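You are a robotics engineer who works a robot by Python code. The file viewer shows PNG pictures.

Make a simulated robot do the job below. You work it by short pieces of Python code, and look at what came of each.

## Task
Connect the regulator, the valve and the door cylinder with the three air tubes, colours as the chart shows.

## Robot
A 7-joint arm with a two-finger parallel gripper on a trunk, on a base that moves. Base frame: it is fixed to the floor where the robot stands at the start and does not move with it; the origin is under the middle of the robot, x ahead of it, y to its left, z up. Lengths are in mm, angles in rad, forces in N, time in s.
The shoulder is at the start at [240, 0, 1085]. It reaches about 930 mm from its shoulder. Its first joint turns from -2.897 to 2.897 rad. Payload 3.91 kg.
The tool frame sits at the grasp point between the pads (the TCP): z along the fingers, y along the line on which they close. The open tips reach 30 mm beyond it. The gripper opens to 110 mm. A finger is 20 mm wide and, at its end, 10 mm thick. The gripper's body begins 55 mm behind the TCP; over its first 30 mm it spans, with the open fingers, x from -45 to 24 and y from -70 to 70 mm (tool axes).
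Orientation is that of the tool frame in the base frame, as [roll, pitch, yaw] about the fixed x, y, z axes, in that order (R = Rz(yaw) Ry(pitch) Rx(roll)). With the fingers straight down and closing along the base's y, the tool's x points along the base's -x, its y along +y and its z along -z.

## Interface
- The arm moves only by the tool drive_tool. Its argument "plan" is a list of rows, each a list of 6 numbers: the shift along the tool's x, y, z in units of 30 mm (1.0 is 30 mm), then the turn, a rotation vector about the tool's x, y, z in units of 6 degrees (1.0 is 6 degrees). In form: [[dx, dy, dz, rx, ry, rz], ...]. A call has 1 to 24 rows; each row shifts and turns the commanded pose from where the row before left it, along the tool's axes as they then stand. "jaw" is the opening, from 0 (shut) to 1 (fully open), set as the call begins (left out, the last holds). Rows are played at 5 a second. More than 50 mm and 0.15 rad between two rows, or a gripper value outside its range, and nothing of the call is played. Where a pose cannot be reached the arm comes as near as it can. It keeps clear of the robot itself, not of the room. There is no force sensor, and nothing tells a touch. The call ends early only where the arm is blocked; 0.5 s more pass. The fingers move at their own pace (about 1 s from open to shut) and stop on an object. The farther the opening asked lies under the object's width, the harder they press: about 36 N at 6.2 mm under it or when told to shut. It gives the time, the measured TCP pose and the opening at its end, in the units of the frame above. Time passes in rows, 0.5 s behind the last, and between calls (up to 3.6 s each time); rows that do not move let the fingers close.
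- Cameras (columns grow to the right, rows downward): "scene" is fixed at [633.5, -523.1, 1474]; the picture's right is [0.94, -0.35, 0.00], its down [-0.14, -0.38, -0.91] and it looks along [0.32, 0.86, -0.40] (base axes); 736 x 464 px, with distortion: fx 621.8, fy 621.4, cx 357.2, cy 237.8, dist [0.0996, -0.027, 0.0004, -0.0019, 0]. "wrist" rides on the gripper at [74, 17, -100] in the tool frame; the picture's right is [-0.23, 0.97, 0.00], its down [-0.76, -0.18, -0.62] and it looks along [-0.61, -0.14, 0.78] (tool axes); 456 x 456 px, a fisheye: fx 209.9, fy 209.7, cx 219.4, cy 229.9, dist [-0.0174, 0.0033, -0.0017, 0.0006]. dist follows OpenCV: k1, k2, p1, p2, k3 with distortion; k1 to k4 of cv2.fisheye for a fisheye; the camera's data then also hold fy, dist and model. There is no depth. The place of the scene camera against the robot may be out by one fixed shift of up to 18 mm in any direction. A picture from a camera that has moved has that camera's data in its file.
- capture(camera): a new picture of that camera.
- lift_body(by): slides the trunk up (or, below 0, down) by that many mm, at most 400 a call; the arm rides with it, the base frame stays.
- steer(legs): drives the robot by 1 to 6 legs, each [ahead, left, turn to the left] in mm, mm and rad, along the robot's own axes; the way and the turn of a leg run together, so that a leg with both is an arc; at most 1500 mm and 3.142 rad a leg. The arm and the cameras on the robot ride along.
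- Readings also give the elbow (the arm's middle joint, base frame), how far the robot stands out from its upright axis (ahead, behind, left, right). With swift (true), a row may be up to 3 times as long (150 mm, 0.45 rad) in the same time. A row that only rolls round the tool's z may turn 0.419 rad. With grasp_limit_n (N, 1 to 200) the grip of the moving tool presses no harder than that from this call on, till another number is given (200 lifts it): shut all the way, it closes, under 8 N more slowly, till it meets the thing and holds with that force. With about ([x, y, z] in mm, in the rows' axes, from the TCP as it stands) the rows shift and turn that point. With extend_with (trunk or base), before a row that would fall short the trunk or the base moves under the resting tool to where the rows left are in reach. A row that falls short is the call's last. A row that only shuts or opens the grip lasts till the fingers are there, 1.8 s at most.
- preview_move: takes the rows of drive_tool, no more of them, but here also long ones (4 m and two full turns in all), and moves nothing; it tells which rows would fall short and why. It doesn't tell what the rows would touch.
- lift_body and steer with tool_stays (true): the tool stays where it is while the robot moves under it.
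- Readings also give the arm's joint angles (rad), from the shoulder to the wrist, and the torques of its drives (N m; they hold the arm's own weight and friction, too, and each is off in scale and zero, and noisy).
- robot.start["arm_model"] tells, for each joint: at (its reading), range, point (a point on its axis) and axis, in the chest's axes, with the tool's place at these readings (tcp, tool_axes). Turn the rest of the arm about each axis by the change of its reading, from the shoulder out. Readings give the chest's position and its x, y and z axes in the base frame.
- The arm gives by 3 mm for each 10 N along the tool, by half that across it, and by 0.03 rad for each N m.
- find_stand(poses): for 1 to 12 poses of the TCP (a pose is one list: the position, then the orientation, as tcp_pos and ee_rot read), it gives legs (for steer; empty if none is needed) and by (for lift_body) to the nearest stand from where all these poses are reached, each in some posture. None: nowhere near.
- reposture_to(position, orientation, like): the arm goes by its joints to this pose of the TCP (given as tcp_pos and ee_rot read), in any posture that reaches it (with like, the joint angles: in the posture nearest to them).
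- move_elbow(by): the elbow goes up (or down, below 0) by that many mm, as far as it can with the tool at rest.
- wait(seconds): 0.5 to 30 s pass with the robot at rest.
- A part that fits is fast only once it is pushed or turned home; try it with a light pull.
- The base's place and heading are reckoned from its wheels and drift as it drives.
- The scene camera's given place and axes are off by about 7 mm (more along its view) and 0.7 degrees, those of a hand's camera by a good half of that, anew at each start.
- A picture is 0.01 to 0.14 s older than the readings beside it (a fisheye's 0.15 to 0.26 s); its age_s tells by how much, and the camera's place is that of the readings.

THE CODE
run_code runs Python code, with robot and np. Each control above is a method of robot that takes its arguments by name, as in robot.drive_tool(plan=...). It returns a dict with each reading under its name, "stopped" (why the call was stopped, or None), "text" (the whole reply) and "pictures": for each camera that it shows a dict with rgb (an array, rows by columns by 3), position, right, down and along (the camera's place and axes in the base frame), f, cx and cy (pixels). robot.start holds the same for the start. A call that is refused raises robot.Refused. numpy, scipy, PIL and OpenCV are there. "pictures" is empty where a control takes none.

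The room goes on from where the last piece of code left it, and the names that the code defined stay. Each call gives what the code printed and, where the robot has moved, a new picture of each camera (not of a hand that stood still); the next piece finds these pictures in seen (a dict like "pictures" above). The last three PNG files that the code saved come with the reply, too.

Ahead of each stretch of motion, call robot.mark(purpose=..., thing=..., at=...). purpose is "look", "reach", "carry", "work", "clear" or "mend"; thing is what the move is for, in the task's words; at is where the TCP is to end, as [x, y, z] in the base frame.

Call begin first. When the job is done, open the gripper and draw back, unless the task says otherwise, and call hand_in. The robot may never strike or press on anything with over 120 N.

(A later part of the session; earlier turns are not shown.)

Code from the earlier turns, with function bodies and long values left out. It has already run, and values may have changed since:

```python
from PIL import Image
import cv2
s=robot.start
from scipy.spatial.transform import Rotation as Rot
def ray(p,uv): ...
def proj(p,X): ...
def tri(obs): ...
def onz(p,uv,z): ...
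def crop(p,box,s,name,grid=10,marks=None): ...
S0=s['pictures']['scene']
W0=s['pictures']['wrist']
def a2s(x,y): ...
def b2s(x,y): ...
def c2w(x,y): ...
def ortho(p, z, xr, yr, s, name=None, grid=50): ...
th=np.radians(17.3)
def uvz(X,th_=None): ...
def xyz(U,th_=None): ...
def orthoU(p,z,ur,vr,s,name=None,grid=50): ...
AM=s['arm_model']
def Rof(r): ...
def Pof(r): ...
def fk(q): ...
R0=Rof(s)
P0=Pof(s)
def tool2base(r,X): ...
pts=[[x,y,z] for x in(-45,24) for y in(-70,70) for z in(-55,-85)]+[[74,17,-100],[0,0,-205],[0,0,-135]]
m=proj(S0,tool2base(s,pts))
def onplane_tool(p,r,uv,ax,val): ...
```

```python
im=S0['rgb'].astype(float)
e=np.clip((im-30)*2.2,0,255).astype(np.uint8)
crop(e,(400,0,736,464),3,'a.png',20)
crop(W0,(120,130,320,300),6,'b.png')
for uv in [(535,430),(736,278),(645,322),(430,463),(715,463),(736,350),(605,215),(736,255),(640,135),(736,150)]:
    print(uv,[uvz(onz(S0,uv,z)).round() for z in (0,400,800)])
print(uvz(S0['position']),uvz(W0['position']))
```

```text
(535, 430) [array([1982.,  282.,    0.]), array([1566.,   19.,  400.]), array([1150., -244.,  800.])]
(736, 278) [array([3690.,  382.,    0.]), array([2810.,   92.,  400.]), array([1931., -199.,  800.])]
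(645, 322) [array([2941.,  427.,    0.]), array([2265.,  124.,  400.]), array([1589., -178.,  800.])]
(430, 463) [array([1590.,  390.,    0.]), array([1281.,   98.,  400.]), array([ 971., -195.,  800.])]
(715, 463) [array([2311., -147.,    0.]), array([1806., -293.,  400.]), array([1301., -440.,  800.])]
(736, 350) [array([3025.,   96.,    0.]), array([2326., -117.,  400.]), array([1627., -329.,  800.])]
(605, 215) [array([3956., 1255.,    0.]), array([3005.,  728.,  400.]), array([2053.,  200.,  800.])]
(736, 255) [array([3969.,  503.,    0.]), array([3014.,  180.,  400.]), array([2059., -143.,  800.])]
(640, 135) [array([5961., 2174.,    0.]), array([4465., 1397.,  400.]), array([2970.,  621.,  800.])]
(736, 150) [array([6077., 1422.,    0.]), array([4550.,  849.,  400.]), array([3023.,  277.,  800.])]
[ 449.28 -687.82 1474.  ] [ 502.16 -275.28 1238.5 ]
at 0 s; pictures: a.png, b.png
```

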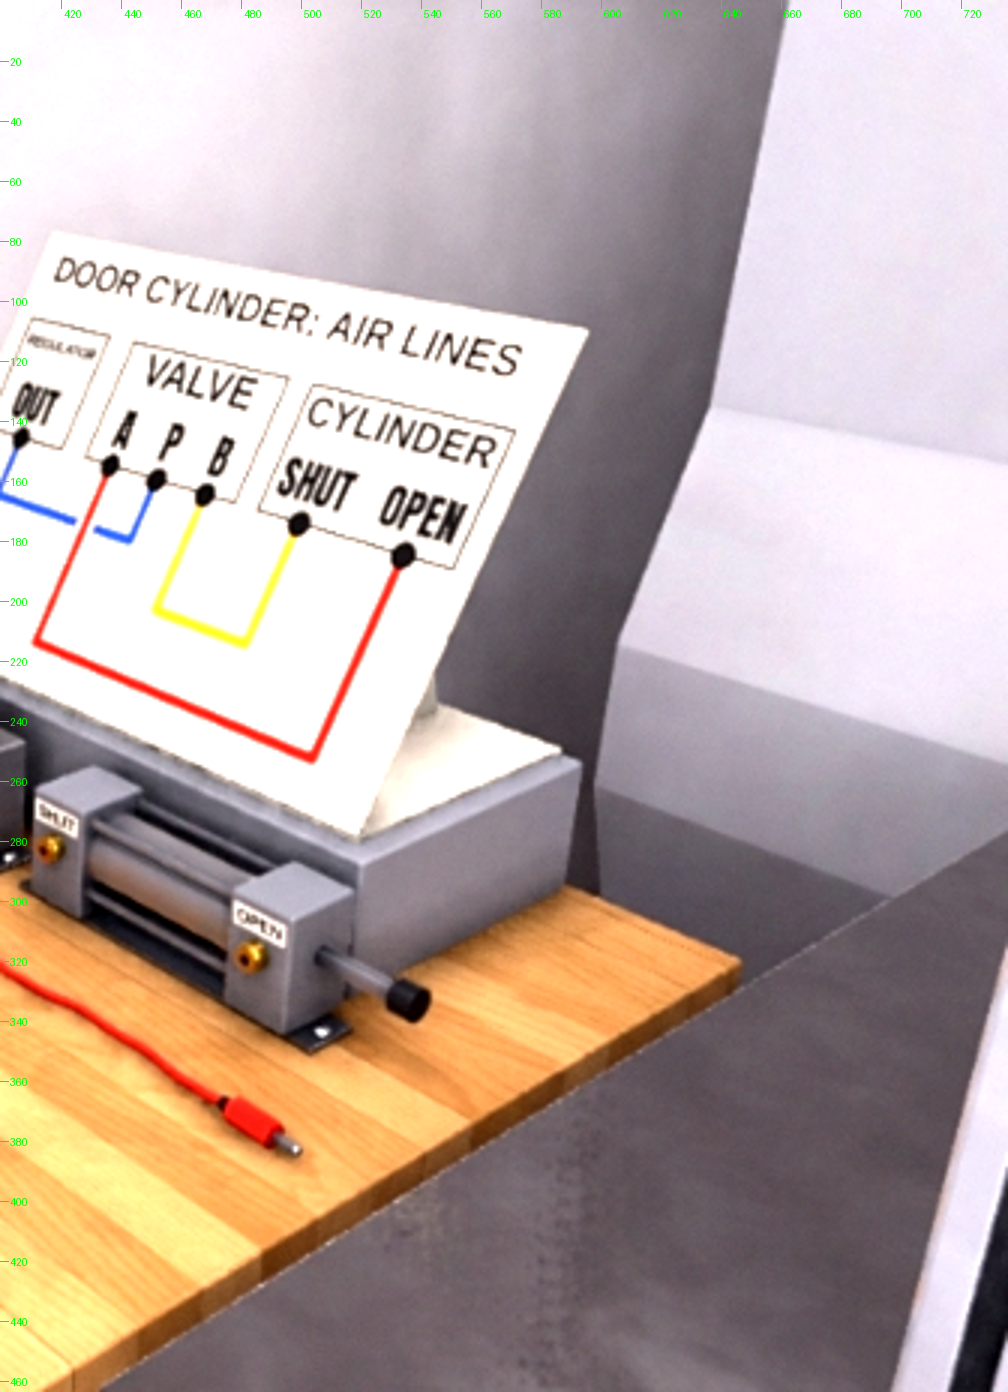

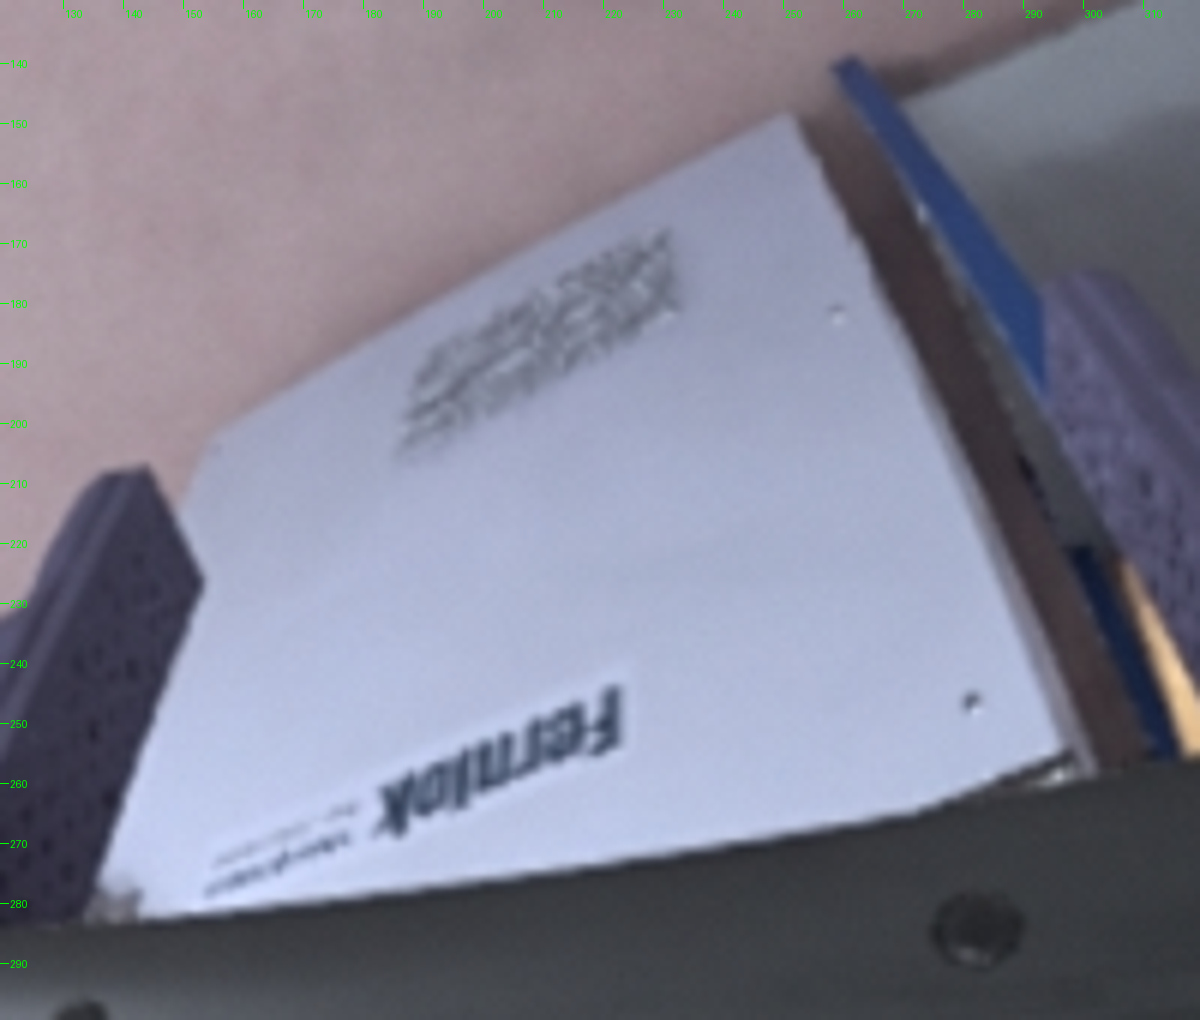

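```python
from scipy.optimize import least_squares
RNG=np.array(AM['range'])
def Rtool(psi,roll=0,pitch=0,t=None):
    # psi: bench azimuth (deg) of the tool's -x (plug tip); roll about that axis
    t=th if t is None else t
    base=np.diag([-1.,1,-1])
    return Rot.from_euler('z',t+np.radians(psi)).as_matrix()@Rot.from_euler('x',np.radians(roll)).as_matrix()@Rot.from_euler('y',np.radians(pitch)).as_matrix()@base
def ik(p,R,q0,elz=None):
    def f(q):
        P,Rq,pts=fk(q)
        r=list((P-p))+list(200*Rot.from_matrix(Rq.T@R).as_rotvec())
        r.append(0.1*(pts[3][2]-elz) if elz is not None else 0)
        return np.array(r+list(0.01*(q-q0)))
    o=least_squares(f,np.clip(q0,RNG[:,0]+1e-3,RNG[:,1]-1e-3),bounds=(RNG[:,0],RNG[:,1]))
    return o.x,np.linalg.norm(o.fun[:6])
qf=np.array([-0.632,1.815,1.054,1.847,1.164-np.pi,-1.977,1.777-np.pi])
keys=[('r1',1105,-170,911,-90,0),('OPEN',1140,-111,953,0,0),('r2',1118,367,911,90,0),('A',1140,228,953,0,0),('y1',927,413,911,180,-15),('y1up',860,330,1050,180,0),('SHUT',1140,51,953,0,0),('b1',906,-76,911,-90,0),('b2',906,313,911,90,0),('OUT',1140,322,953,0,0),('hi',1100,100,1060,0,0)]
for (ru,rv) in [(400,-20)]:
  for elz in (100,170):
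    print('stand',ru,rv,elz)
    for n,u,v,z,psi,ro in keys:
        ch=np.array([ru+139,rv,1160.])
        q0=qf.copy();q0[6]=np.radians(-40-psi) if psi<170 else -2.9
        q,e=ik(np.array([u,v,z])-ch,Rtool(psi,ro,t=0),q0,elz)
        print(n,q,round(e,1),(fk(q)[2][3]+ch).round(),(fk(q)[2][5]+ch).round())
```

```text
stand 400 -20 100
r1 [-0.53  1.89  1.95  1.84 -1.8  -1.14  0.37] 0.0 [ 955.  126. 1260.] [1105. -170. 1116.]
OPEN [-0.67  1.88  1.84  1.78 -1.83 -1.26 -1.03] 0.0 [ 932.  167. 1260.] [1140. -111. 1158.]
r2 [-1.19  1.91  2.21  1.29 -2.13 -1.11 -1.43] 0.0 [ 795.  291. 1260.] [1118.  367. 1116.]
A [-1.19  1.88  1.91  1.57 -1.9  -1.25 -0.27] 0.0 [ 798.  289. 1260.] [1140.  228. 1158.]
y1 [-1.86  1.21  1.43  1.87 -1.   -1.78 -3.  ] 7.5 [ 575.  314. 1037.] [ 926.  365. 1110.]
y1up [-2.09  2.15  1.65  2.07 -2.07 -1.24 -3.  ] 3.9 [ 518.  261. 1354.] [ 859.  334. 1255.]
SHUT [-0.99  1.88  1.83  1.79 -1.83 -1.26 -0.71] 0.0 [ 856.  251. 1260.] [1140.   51. 1158.]
b1 [-1.    1.88  1.85  2.55 -1.52 -1.16  0.05] 0.0 [ 856.  252. 1260.] [ 906.  -76. 1116.]
b2 [-1.85  1.88  1.89  2.07 -1.71 -1.15 -1.7 ] 0.0 [ 574.  322. 1260.] [ 906.  313. 1116.]
OUT [-1.2   1.89  2.01  1.35 -2.   -1.24 -0.  ] 0.0 [ 794.  291. 1260.] [1140.  322. 1158.]
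hi [-1.21  1.85  1.5   1.86 -1.85 -1.56 -0.65] 0.0 [ 793.  292. 1260.] [1100.  100. 1265.]
stand 400 -20 170
r1 [-0.39  2.12  2.21  1.84 -2.06 -0.89  0.48] 0.0 [ 944.   73. 1330.] [1105. -170. 1116.]
OPEN [-0.56  2.11  2.09  1.78 -2.08 -1.03 -0.92] 0.0 [ 924.  123. 1330.] [1140. -111. 1158.]
r2 [-1.02  2.06  2.57  1.29 -2.51 -0.95 -1.26] 0.3 [ 830.  252. 1303.] [1118.  367. 1116.]
A [-1.05  2.12  2.24  1.57 -2.24 -1.01 -0.13] 0.0 [ 822.  242. 1330.] [1140.  228. 1158.]
y1 [-1.87  1.24  1.45  1.87 -1.03 -1.76 -3.  ] 10.3 [ 573.  317. 1047.] [ 925.  368. 1111.]
y1up [-2.09  2.16  1.66  2.08 -2.08 -1.23 -3.  ] 2.7 [ 521.  258. 1359.] [ 859.  333. 1255.]
SHUT [-0.89  2.11  2.08  1.79 -2.07 -1.03 -0.61] 0.0 [ 863.  208. 1330.] [1140.   51. 1158.]
b1 [-0.92  2.1   1.95  2.55 -1.59 -0.93  0.04] 0.0 [ 859.  212. 1330.] [ 906.  -76. 1116.]
b2 [-1.74  2.11  2.09  2.07 -1.89 -0.9  -1.64] 0.0 [ 615.  298. 1330.] [ 906.  313. 1116.]
OUT [-0.98  2.14  2.51  1.35 -2.51 -1.    0.22] 0.0 [ 835.  232. 1330.] [1140.  322. 1158.]
hi [-1.21  2.07  1.67  1.86 -2.03 -1.35 -0.57] 0.0 [ 784.  264. 1330.] [1100.  100. 1265.]
at 0 s; pictures: none, as the robot has not moved
```

```python
ch=np.array(s['chest position'])
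pt=np.array([715,-165,1090.]);Rt=Rtool(-90,t=0)
q0=qf.copy();q0[6]=0.4
qt,e=ik(pt-ch,Rt,q0,110);print(qt,e)
qs=np.array(s['joint angles'])
for a in np.linspace(0,1,9):
    P,R,pts=fk(qs+(qt-qs)*a);print(round(a,2),uvz(P+ch).round(),uvz(pts[3]+ch).round(),R[:,2])
print(Rot.from_matrix(Rt).as_euler('xyz'))
print(xyz([385,10,0]))
```

```text
[-0.52  1.85  1.29  1.63 -1.88 -1.82  0.38] 1.59311941424964e-07
0.0 [ 568. -315. 1138.] [ 567.   12. 1188.] [-0. -0. -1.]
0.12 [ 491. -401. 1169.] [ 568.    7. 1189.] [-0.28 -0.49 -0.82]
0.25 [ 453. -467. 1256.] [ 569.    2. 1190.] [-0.42 -0.83 -0.37]
0.38 [ 489. -513. 1349.] [ 570.   -3. 1190.] [-0.23 -0.97  0.11]
0.5 [ 585. -538. 1387.] [ 570.   -8. 1191.] [ 0.2  -0.92  0.33]
0.62 [ 686. -540. 1343.] [ 571.  -13. 1192.] [ 0.63 -0.77  0.14]
0.75 [ 734. -512. 1238.] [ 572.  -18. 1193.] [ 0.76 -0.55 -0.34]
0.88 [ 707. -453. 1135.] [ 572.  -23. 1193.] [ 0.51 -0.3  -0.81]
1.0 [ 634. -370. 1090.] [ 572.  -28. 1194.] [ 0. -0. -1.]
[-3.14  0.    1.57]
[364.61 124.04   0.  ]
at 0 s; pictures: none, as the robot has not moved
```

```python
robot.mark(purpose="reach",thing="red air tube, right plug",at=[float(v) for v in xyz([1105,-170,912]).round()])
r=robot.reposture_to(position=pt.tolist(),orientation=Rot.from_matrix(Rt).as_euler('xyz').tolist(),like=qt.tolist())
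print(r['text'])
```

```text
time_s: 5.8
tcp_pos: [714.2, -165.1, 1089.0]
ee_rot: [3.14, 0.001, 1.573]
gripper_width: 109.9
joint angles: [-0.517, 1.81, 1.255, 1.635, -1.841, -1.859, 0.374]
joint torques: [-0.25, 15.53, -8.58, -0.58, -0.05, -0.01, -0.09]
elbow: [560.7, 141.3, 1183.5]
trunk travel left (down, up): [-600.0, 82.0]
robot x, y, heading: [2.4, -1.1, 0.002]
stands out: [785.0, 340.0, 340.0, 340.0]
chest position: [139.9, 0.8, 1086.3]
chest axes: [[1.0, 0.0, 0.0], [0.0, 1.0, 0.0], [0.0, 0.0, 1.0]]
at 6 s; pictures: scene, wrist
```

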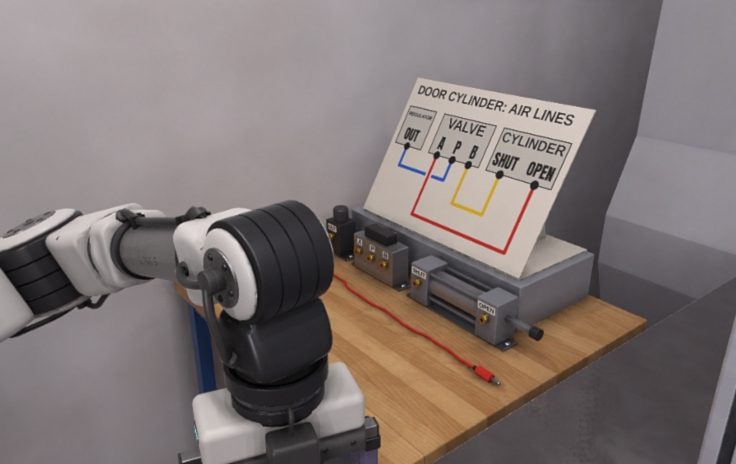

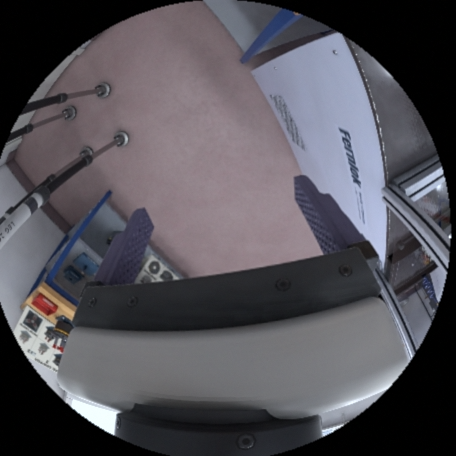

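```python
W1=seen['wrist'];r1_=r
def onu(p,uv,val,ax=0):
    o,d=ray(p,uv);o=uvz(o);d=uvz(d);return o+d*(val-o[ax])/d[ax]
crop(W1,(300,20,456,330),4,'a.png')
for uv in [(340,33),(388,190),(445,170),(440,265)]:
    print(uv,onu(W1,uv,905).round(),uvz(onz(W1,uv,900)).round())
print(tri([(W0,(297,254)),(W1,(338,33))]))
print(R0.T@(W0['position']-P0),Rof(r).T@(W1['position']-Pof(r)))
```

```text
(340, 33) [ 905. -285.  856.] [ 874. -288.  900.]
(388, 190) [ 905. -602.  882.] [ 891. -584.  900.]
(445, 170) [ 905. -471. 1034.] [1106. -617.  900.]
(440, 265) [ 905. -637. 1071.] [ 1244. -1123.   900.]
(array([886.46, -25.61, 947.59]), array([1.79, 1.79]))
[ 74.19  19.5  -99.46] [ 75.16  18.22 -99.55]
at 6 s; pictures: a.png
```

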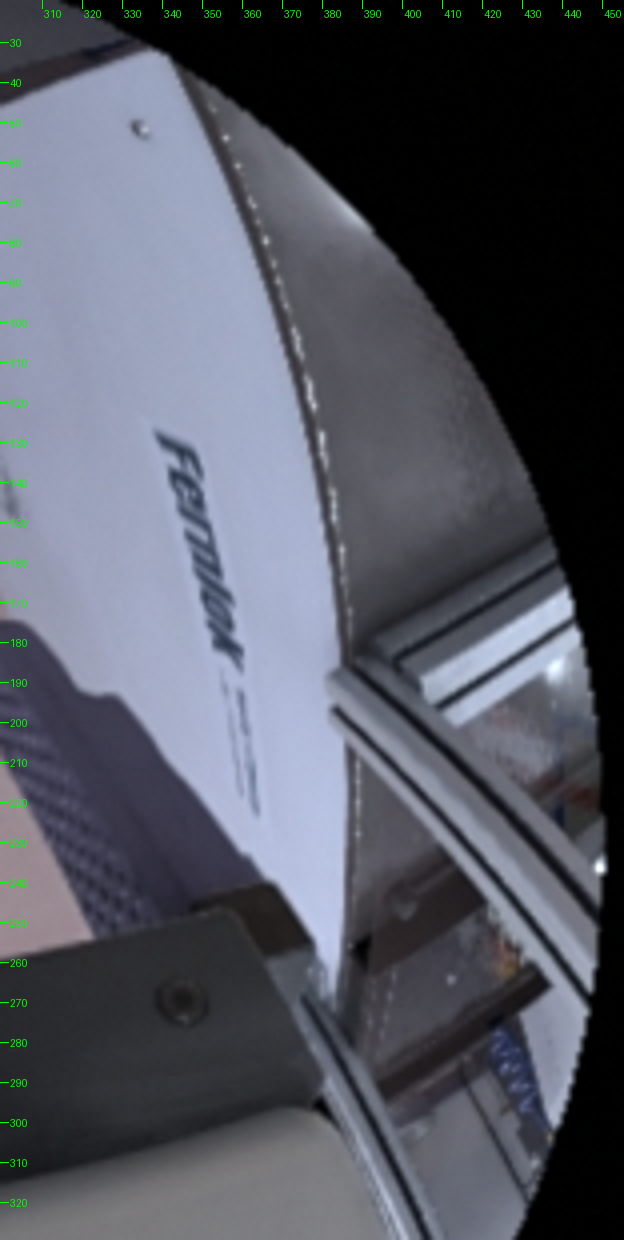

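```python
r=robot.steer(legs=[[378,70,0.300]])
print(r['text']);print(uvz(Pof(r)),uvz(list(r['robot x, y, heading'][:2])+[0]))
```

```text
time_s: 8.5
tcp_pos: [1094.7, 179.2, 1091.2]
ee_rot: [3.139, 0.001, 1.873]
gripper_width: 109.9
joint angles: [-0.515, 1.812, 1.253, 1.635, -1.841, -1.859, 0.375]
joint torques: [-0.53, 16.28, -8.73, -0.71, -0.04, -0.01, -0.01]
elbow: [850.2, 428.2, 1183.6]
trunk travel left (down, up): [-601.0, 81.0]
robot x, y, heading: [362.5, 121.1, 0.296]
stands out: [785.0, 340.0, 340.0, 340.0]
chest position: [496.6, 166.2, 1086.2]
chest axes: [[0.9546, 0.2979, -0.0003], [-0.2979, 0.9546, -0.0001], [0.0003, 0.0002, 1.0]]
[1098.47 -154.44 1091.2 ] [382.11   7.82   0.  ]
at 9 s; pictures: scene, wrist
```

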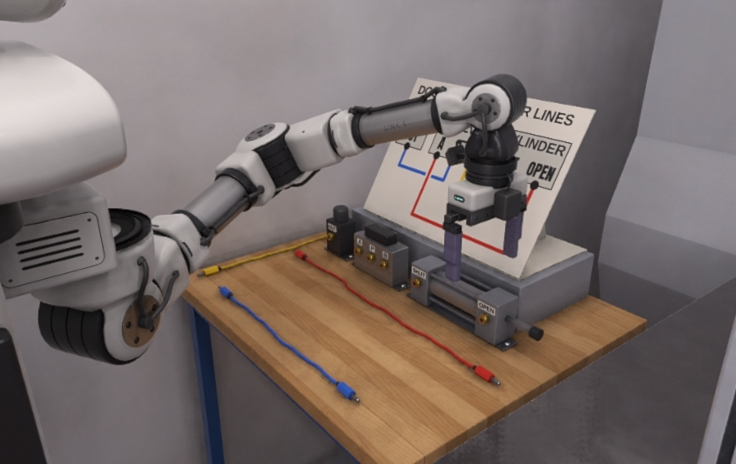

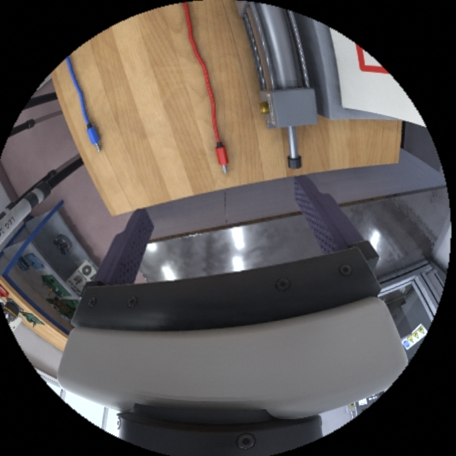

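```python
W2=seen['wrist'];S2=seen['scene'];r2_=r
LOG=[(r,W2,S2)]
crop(W2,(190,80,330,190),10,'a.png')
orthoU(W2,888,(830,1330),(-270,100),2.5,'b.png')
crop(S2,(440,290,550,395),11,'c.png')
print(Rof(r).T@(W2['position']-Pof(r)),Rof(r).T@W2['along'],Rof(r).T@W2['right'], S2['position'],S2['along'])
```

```text
[ 75.02  18.02 -98.63] [-0.61 -0.14  0.78] [-0.23  0.97 -0.  ] [ 633.5 -523.1 1474. ] [ 0.32  0.86 -0.4 ]
at 9 s; pictures: a.png, b.png, c.png
```

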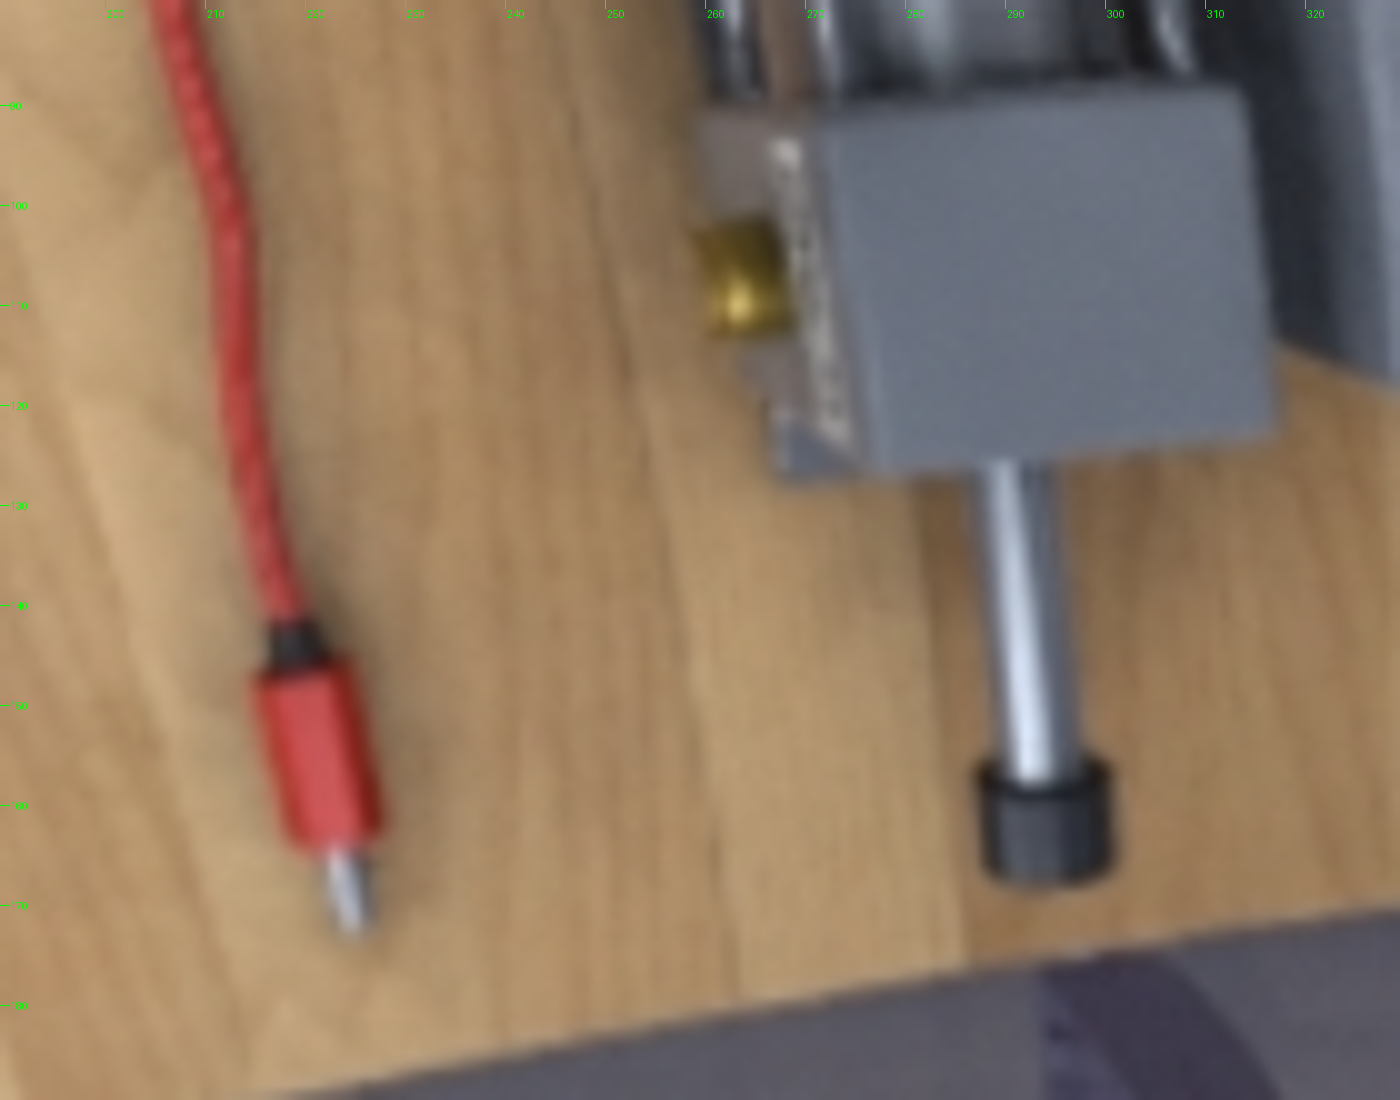

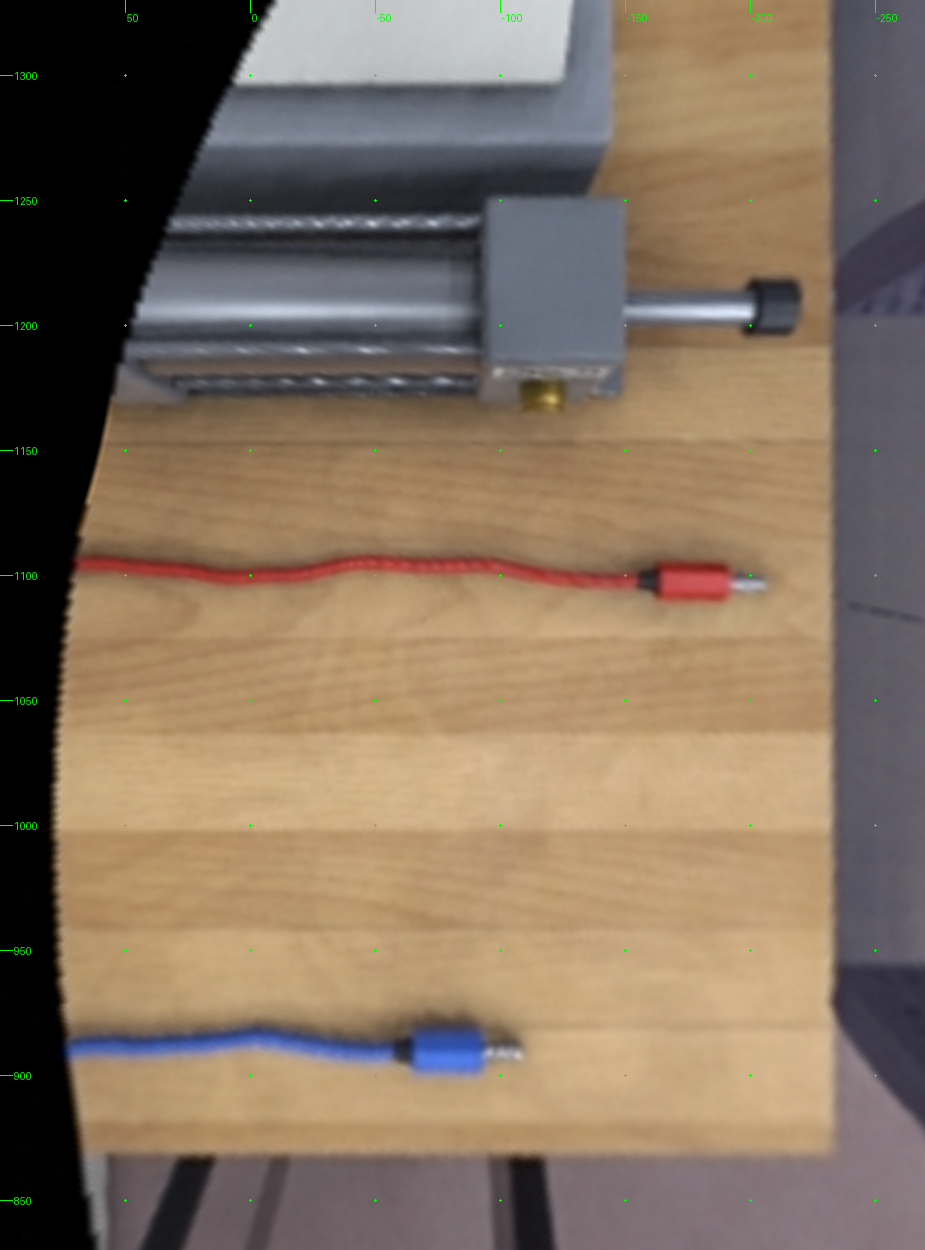

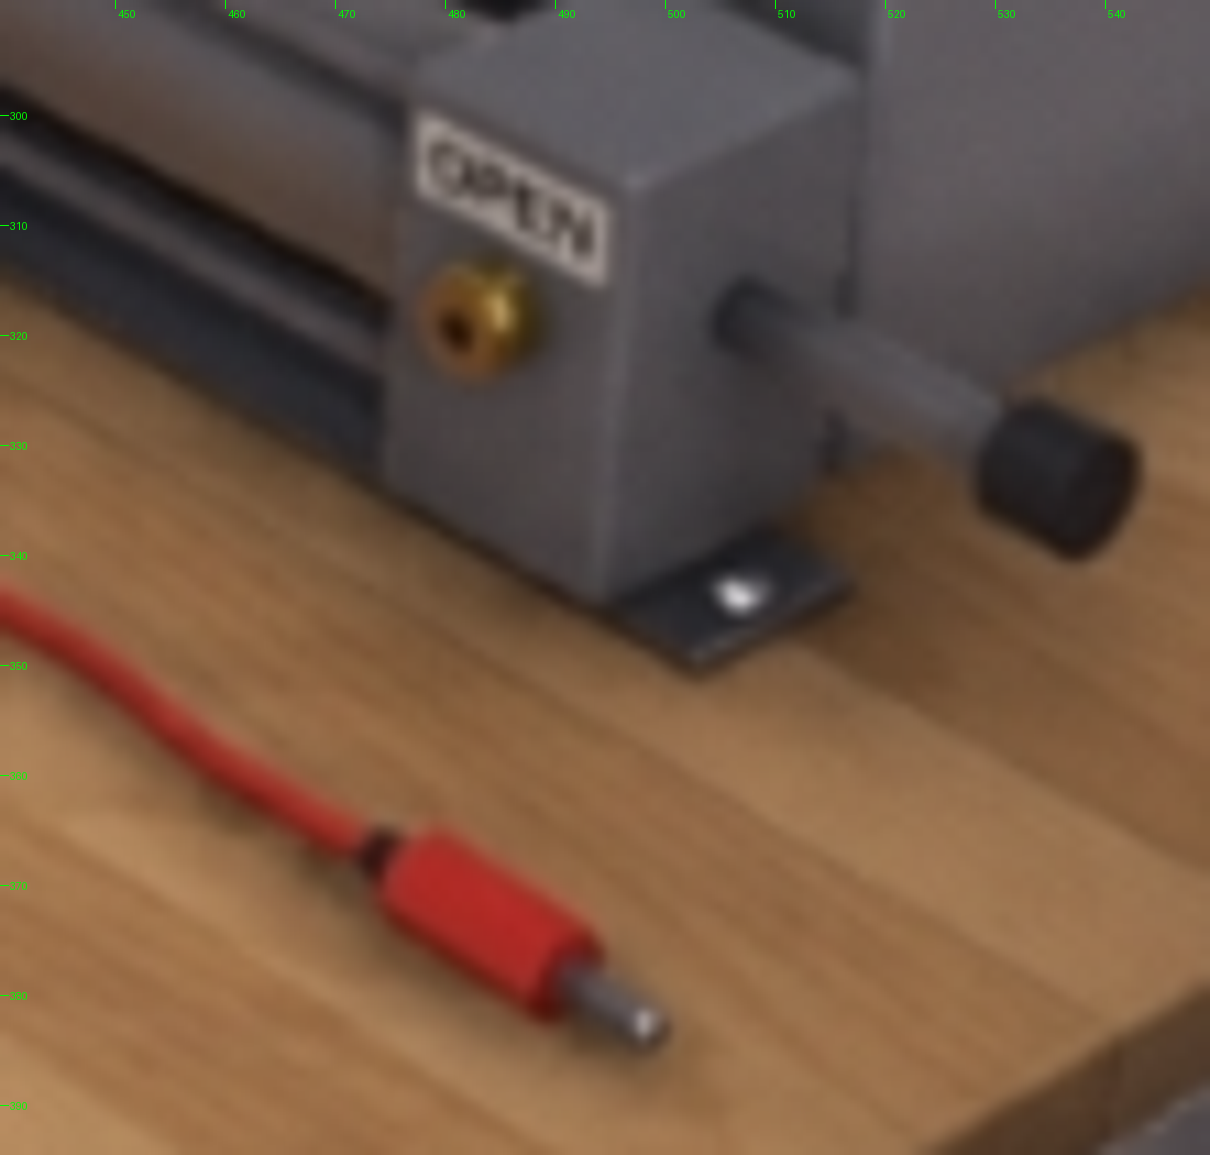

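```python
class St: pass
C=St();C.P=Pof(r);C.R=Rof(r);C.r=r
def rows_for(poses,P=None,R=None):
    P=C.P.copy() if P is None else P;R=C.R.copy() if R is None else R;rows=[]
    for Pn,Rn in poses:
        d=R.T@(Pn-P)/30;w=np.degrees(Rot.from_matrix(R.T@Rn).as_rotvec())/6
        rows.append([float(x) for x in list(d)+list(w)]);P,R=Pn,Rn
    return rows
def path(wps,vmax=35.,wmax=0.13,nmin=2):
    # wps: list of (bench uvz, R); smooth curve through them, eased at both ends
    from scipy.interpolate import PchipInterpolator
    Ps=[C.P]+[xyz(w[0]) for w in wps];Rs=[C.R]+[w[1] for w in wps]
    rv=[np.zeros(3)]
    cost=[0]
    for i in range(1,len(Ps)):
        a=Rot.from_matrix(Rs[i-1].T@Rs[i]).magnitude()
        cost.append(cost[-1]+max(np.linalg.norm(Ps[i]-Ps[i-1])/vmax,a/wmax,1e-3))
    cost=np.array(cost)
    from scipy.spatial.transform import Slerp
    sl=Slerp(cost,Rot.from_matrix(np.array(Rs)));ip=PchipInterpolator(cost,np.array(Ps))
    n=max(nmin,int(np.ceil(cost[-1]))+ (1 if cost[-1]>2 else 0))
    while True:
        wts=np.ones(n)
        if n>=4: wts[0]=wts[-1]=0.5
        t=np.minimum(np.cumsum(wts)/wts.sum()*cost[-1],cost[-1])
        poses=[(ip(x),sl(x).as_matrix()) for x in t]
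        rw=np.array(rows_for(poses))
        if np.linalg.norm(rw[:,:3],axis=1).max()*30<48 and np.radians(np.linalg.norm(rw[:,3:],axis=1).max()*6)<0.148: return poses
        n+=1
def play(poses,jaw=None,hold=0,**kw):
    poses=list(poses)+[poses[-1]]*hold
    for i in range(0,len(poses),24):
        part=poses[i:i+24];a=dict(plan=rows_for(part),**kw)
        if jaw is not None:a['jaw']=float(jaw)
        r=robot.drive_tool(**a);C.r=r
        C.P,C.R=np.array(part[-1][0]),np.array(part[-1][1])
        if r['stopped']: print('STOPPED',r['stopped']);print(r['text']);break
    rep(r);return r
def rep(r):
    dR=np.degrees(Rot.from_matrix(Rof(r)@C.R.T).as_rotvec())
    print('t',r['time_s'],'tcp',uvz(Pof(r)),'meas-cmd',uvz(Pof(r)-C.P),'rot',uvz(dR),'w',r['gripper_width'],'q',np.array(r['joint angles']),'elbow',uvz(r['elbow']).round(),'tq',np.array(r['joint torques']))
def go(wps,jaw=None,hold=0,vmax=35.,wmax=0.13,nmin=2,**kw): return play(path(wps,vmax,wmax,nmin),jaw,hold,**kw)
def mark(purpose,thing,U): robot.mark(purpose=purpose,thing=thing,at=[float(v) for v in xyz(U).round()])
def snap():
    w=robot.capture(camera='wrist')['pictures']['wrist'];sc=robot.capture(camera='scene')['pictures']['scene']
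    LOG.append((C.r,w,sc));print('log',len(LOG)-1);return w,sc
r=go([([1097,-175,975],Rtool(-90))],jaw=0.36)
print(r['pictures'].keys())
W3,S3=snap()
print(Rof(r).T@(W3['position']-Pof(r)))
for k in range(3):
    rr=robot.capture(camera='wrist');print(rr.get('tcp_pos'),rr['pictures']['wrist']['position'],rr['pictures']['wrist']['along'])
```

```text
t 9.9 tcp [1095.55 -174.9   973.3 ] meas-cmd [-1.45  0.1  -1.7 ] rot [-0.11 -0.03 -0.16] w 39.5 q [-0.51  1.71  1.46  1.75 -1.72 -1.66  0.32] elbow [ 953.  156. 1144.] tq [-0.35 16.3  -9.97  0.06 -0.03 -0.08 -0.02]
dict_keys([])
log 1
[ 74.05  17.52 -99.94]
None [1092.8  234.9 1073.1] [ 0.04 -0.62 -0.78]
None [1092.8  234.9 1073.1] [ 0.04 -0.62 -0.78]
None [1092.8  234.9 1073.1] [ 0.04 -0.62 -0.78]
at 10 s; pictures: scene, wrist
```

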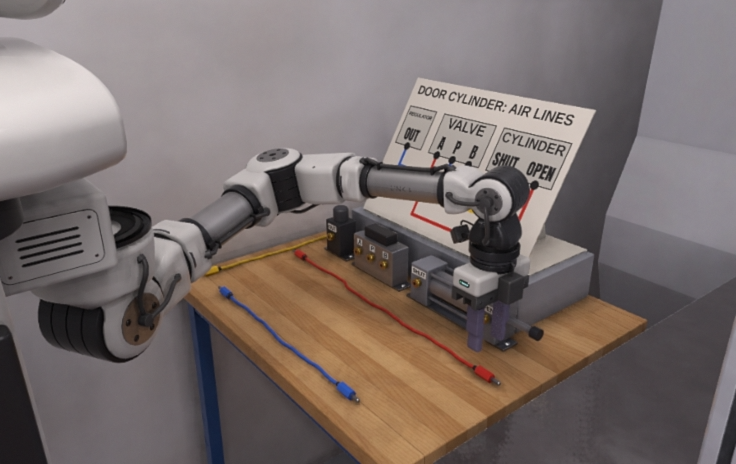

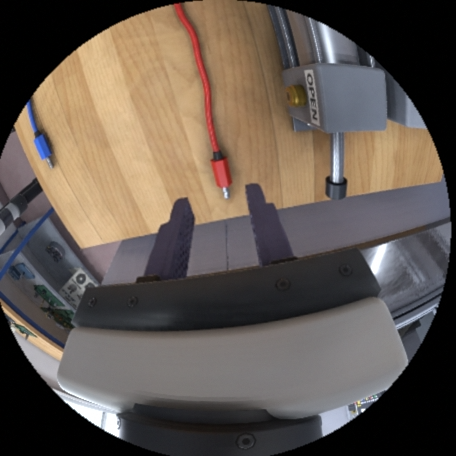

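```python
def orthoA(p,z,ur,vr,s):
    us=np.arange(ur[1],ur[0],-1/s);vs=np.arange(vr[1],vr[0],-1/s)
    X,Y=np.meshgrid(us,vs,indexing='ij')
    P=xyz(np.stack([X.ravel(),Y.ravel(),np.full(X.size,z)],1))
    uv=proj(p,P).reshape(X.shape+(2,)).astype(np.float32)
    return cv2.remap(p['rgb'],uv[...,0],uv[...,1],cv2.INTER_CUBIC)
def hp(a,s1=1.2,s2=8):
    g=a.astype(np.float32).mean(2);return cv2.GaussianBlur(g,(0,0),s1)-cv2.GaussianBlur(g,(0,0),s2)
for z in range(868,896,2):
    a=hp(orthoA(W2,z,(930,1080),(-215,-60),1));b=hp(orthoA(W3,z,(930,1080),(-215,-60),1))
    res=cv2.matchTemplate(a,b[8:-8,8:-8],cv2.TM_CCOEFF_NORMED);i=np.unravel_index(res.argmax(),res.shape)
    print(z,round(float(res[8,8]),3),round(float(res.max()),3),i[0]-8,i[1]-8)
crop(W3,(195,50,365,215),8,'a.png')
crop(W3,(10,110,80,190),10,'b.png');crop(W2,(65,100,135,170),10,'c.png')
```

```text
868 0.644 0.83 -2 0
870 0.686 0.798 -1 0
872 0.718 0.789 -1 0
874 0.74 0.767 -1 0
876 0.747 0.747 0 0
878 0.737 0.737 0 0
880 0.711 0.711 0 0
882 0.671 0.702 1 0
884 0.619 0.683 1 0
886 0.563 0.66 2 0
888 0.504 0.643 2 0
890 0.447 0.613 2 -1
892 0.398 0.596 3 -1
894 0.359 0.571 3 -1
at 10 s; pictures: a.png, b.png, c.png
```

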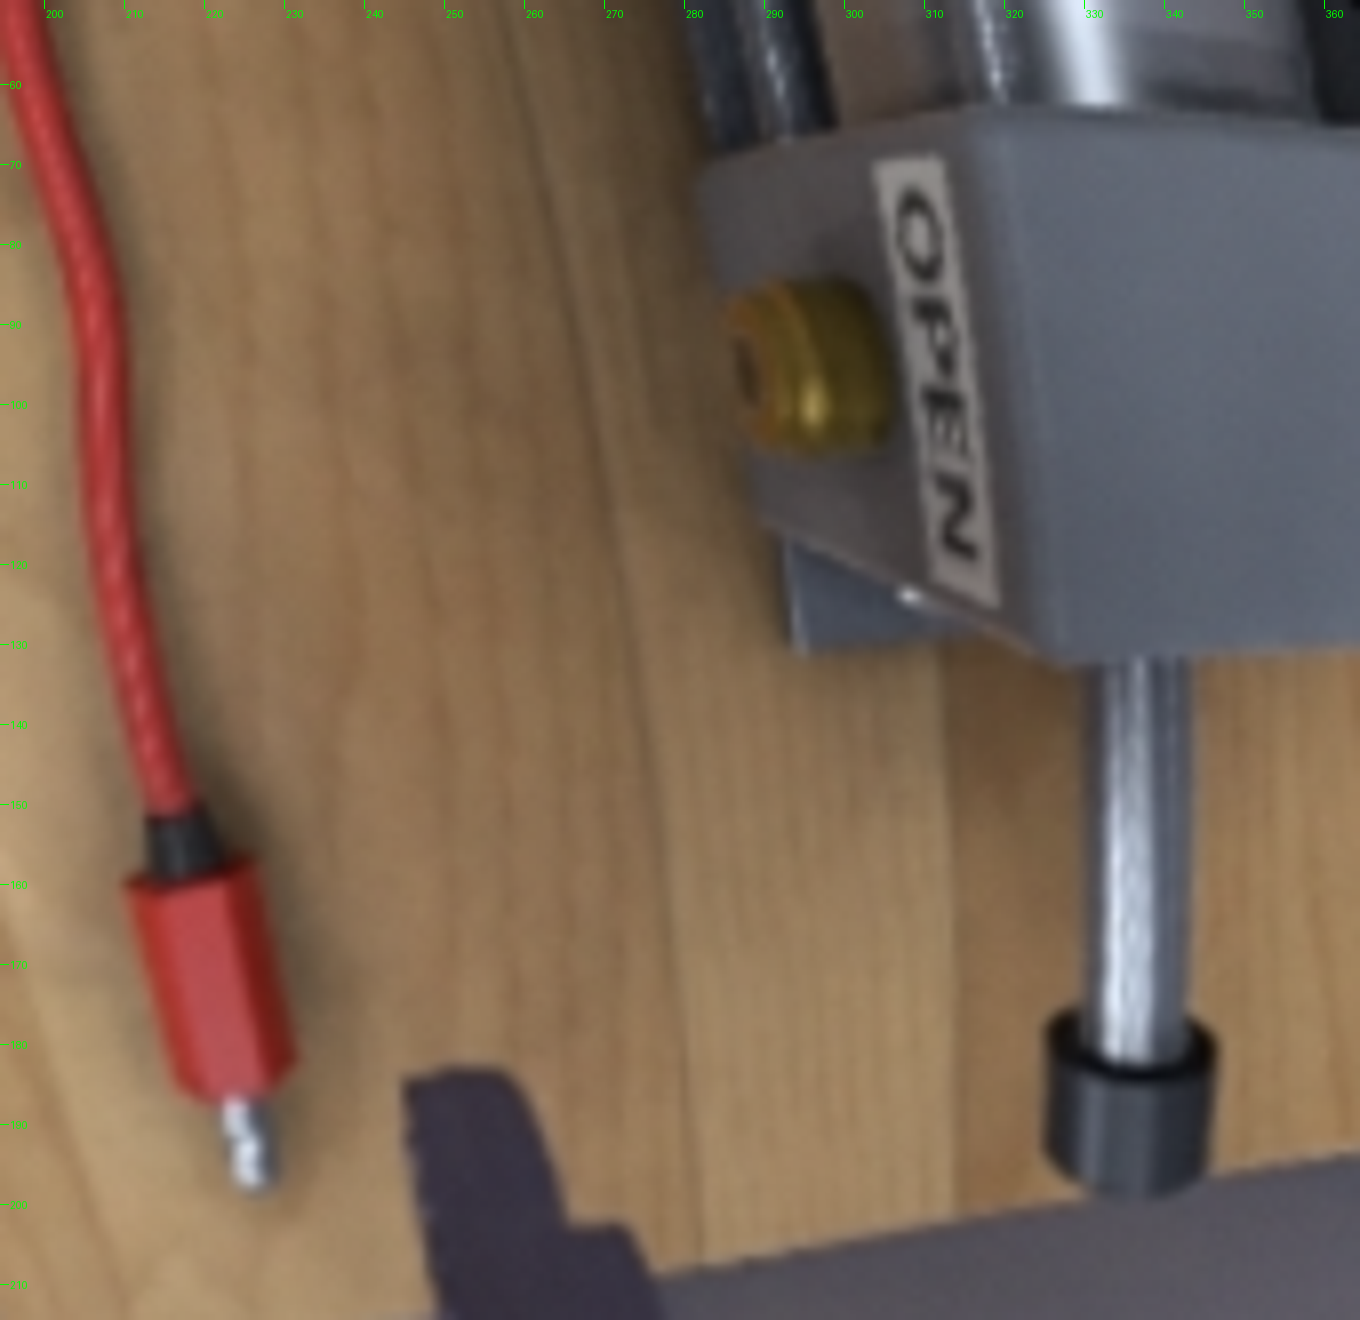

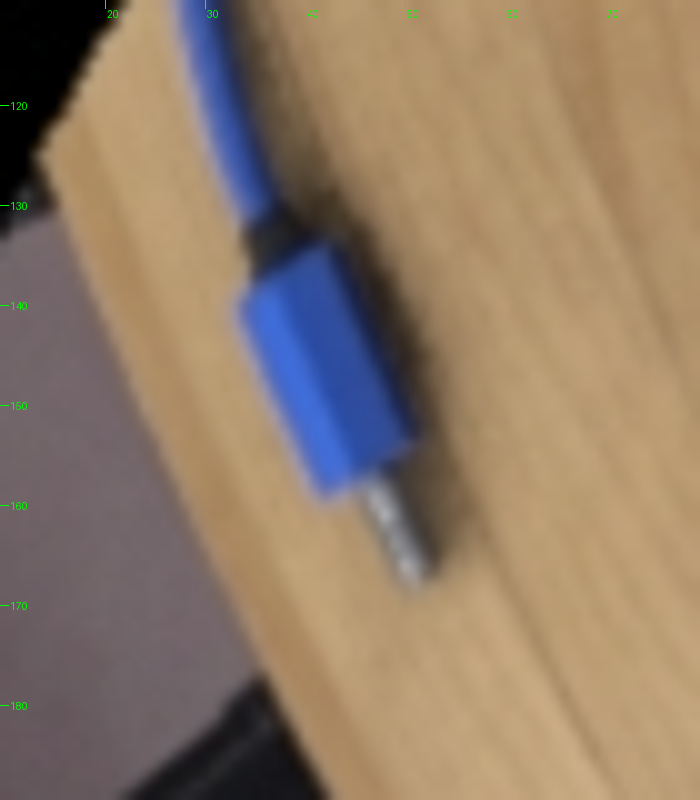

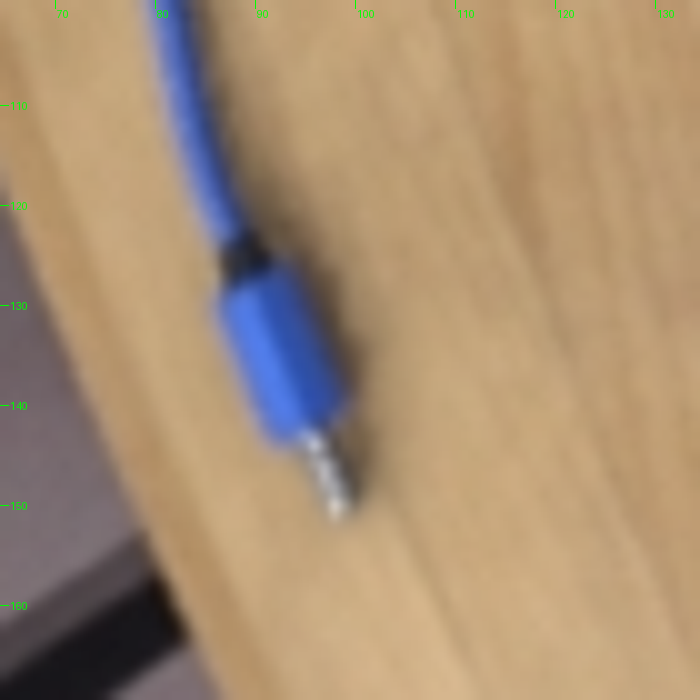

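```python
def bench_rect(z,ur,vr,s): pass
def matches(pa,pb,z,ur,vr,s=1.5,win=24,step=16,srch=9,thr=0.6):
    a=hp(orthoA(pa,z,ur,vr,s),1.5,7);b=hp(orthoA(pb,z,ur,vr,s),1.5,7);out=[]
    for i in range(win+srch,a.shape[0]-win-srch,step):
        for j in range(win+srch,a.shape[1]-win-srch,step):
            t=a[i-win:i+win+1,j-win:j+win+1]
            res=cv2.matchTemplate(b[i-win-srch:i+win+srch+1,j-win-srch:j+win+srch+1],t,cv2.TM_CCOEFF_NORMED)
            k=np.unravel_index(res.argmax(),res.shape)
            if res.max()<thr or min(k)==0 or max(k)==2*srch: continue
            f=lambda m,c,p:(m-p)/(2*(m-2*c+p))
            di=k[0]-srch+f(res[k[0]-1,k[1]],res[k],res[k[0]+1,k[1]]);dj=k[1]-srch+f(res[k[0],k[1]-1],res[k],res[k[0],k[1]+1])
            out.append([ur[1]-i/s,vr[1]-j/s,-di/s,-dj/s,res.max()])
    return np.array(out)
m=matches(W2,W3,870,(870,1380),(-222,-40),win=16,step=40)
print(m)
pairs={'redrear':((218.9,141.8),(216.2,151.3)),'bluetip':((98.7,150.6),(50.7,167.3)),'bluerear':((88.6,123.8),(35.7,131.2)),'redtip':((224.8,171.8),(226,196.5)),'blockcorner':((275.7,126.5),(326,131.8)),'blockcorner2':((271.8,91),(316.5,63.5)),'foot':((267.7,127.5),(294,130.8))}
for n,(a,b) in pairs.items():
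    X,e=tri([(W2,a),(W3,b)]);print(n,uvz(X),e)
orthoU(W3,870,(830,1400),(-270,0),2.2,'a.png');orthoU(W2,870,(830,1400),(-270,0),2.2,'b.png')
```

```text
[[1363.33 -163.33    3.28   -2.11    0.88]
 [1363.33 -190.      3.13   -0.78    0.94]
 [1336.67 -163.33    2.75   -3.9     0.69]
 [1336.67 -190.      2.82   -1.17    0.89]
 [1310.   -190.      2.45   -1.92    0.93]
 [1283.33 -163.33    2.06   -2.83    0.8 ]
 [1283.33 -190.      1.94   -0.51    0.95]
 [1256.67 -190.      1.42   -0.27    0.94]
 [1176.67 -163.33    0.89   -1.95    0.75]
 [1176.67 -190.      0.67   -0.67    0.68]
 [1150.    -56.67    0.18   -0.39    0.92]
 [1150.    -83.33    0.12    0.42    0.88]
 [1150.   -110.      0.01   -0.36    0.89]
 [1150.   -136.67    0.04   -0.61    0.9 ]
 [1150.   -163.33    0.16   -0.79    0.95]
 [1150.   -190.      0.21   -1.23    0.94]
 [1123.33  -56.67   -0.01    1.03    0.95]
 [1123.33  -83.33    0.06    0.02    0.86]
 [1123.33 -110.      0.01    0.03    0.83]
 [1123.33 -136.67   -0.14    0.03    0.9 ]
 [1123.33 -163.33   -0.2     0.8     0.93]
 [1123.33 -190.      0.77    3.2     0.75]
 [1096.67  -56.67   -0.11   -0.69    0.92]
 [1096.67  -83.33   -0.16    0.64    0.94]
 [1096.67 -110.      0.08    0.34    0.89]
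 [1096.67 -136.67    0.42   -0.63    0.87]
 [1096.67 -163.33   -0.6    -0.93    0.93]
 [1096.67 -190.     -0.77   -2.33    0.97]
 [1070.    -56.67   -0.71    0.74    0.98]
 [1070.    -83.33   -0.75    0.67    0.97]
 [1070.   -110.     -0.8    -0.14    0.97]
 [1070.   -136.67   -0.73   -0.04    0.98]
 [1070.   -163.33   -0.79   -0.68    0.98]
 [1070.   -190.     -0.95   -0.76    0.97]
 [1043.33  -56.67   -1.13    1.11    0.97]
 [1043.33  -83.33   -1.16    0.85    0.97]
 [1043.33 -110.     -1.11    0.32    0.97]
 [1043.33 -136.67   -1.23    0.08    0.97]
 [1043.33 -163.33   -1.26   -0.2     0.97]
 [1043.33 -190.     -1.46    3.02    0.83]
 [1016.67  -56.67   -1.25    0.86    0.92]
 [1016.67  -83.33   -1.3     0.3     0.95]
 [1016.67 -110.     -1.41    0.24    0.93]
 [1016.67 -136.67   -1.32   -0.17    0.94]
 [1016.67 -163.33   -1.56   -0.48    0.89]
 [1016.67 -190.     -1.16   -0.67    0.87]
 [ 990.    -56.67   -1.52    1.17    0.98]
 [ 990.    -83.33   -1.7     0.72    0.96]
 [ 990.   -110.     -1.62    0.53    0.97]
 [ 990.   -136.67   -1.7     0.07    0.96]
 [ 990.   -163.33   -1.8    -0.21    0.97]
 [ 990.   -190.     -1.87   -0.47    0.98]
 [ 963.33  -56.67   -1.89    0.72    0.97]
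 [ 963.33  -83.33   -2.1     0.57    0.96]
 [ 963.33 -110.     -1.98    0.11    0.97]
 [ 963.33 -136.67   -2.06    0.08    0.96]
 [ 963.33 -163.33   -2.02   -0.06    0.95]
 [ 963.33 -190.     -2.53   -1.9     0.87]
 [ 936.67  -56.67   -2.22    1.13    0.87]
 [ 936.67  -83.33   -2.09    0.73    0.91]
 [ 936.67 -110.     -2.22    0.69    0.93]
 [ 936.67 -136.67   -2.05    0.29    0.88]
 [ 936.67 -163.33   -2.84   -0.34    0.9 ]
 [ 936.67 -190.     -2.43   -0.48    0.87]
 [ 910.    -56.67   -4.88    3.12    0.83]
 [ 910.    -83.33   -3.31   -2.5     0.81]
 [ 910.   -110.     -5.04    0.72    0.88]
 [ 910.   -136.67   -2.14   -0.02    0.95]
 [ 910.   -163.33   -2.19    0.42    0.91]
 [ 910.   -190.     -2.03   -0.52    0.95]]
redrear [1098.68 -152.84  897.34] [0.5 0.5]
bluetip [ 908.53 -108.    887.43] [0.28 0.28]
bluerear [910.8  -58.23 888.05] [0.25 0.25]
redtip [1095.62 -206.56  883.46] [0.32 0.32]
blockcorner [1167.29 -131.17  963.12] [0.41 0.41]
blockcorner2 [1172.76  -91.02  949.73] [0.13 0.13]
foot [1173.28 -149.64  881.7 ] [0.63 0.63]
at 10 s; pictures: a.png, b.png
```

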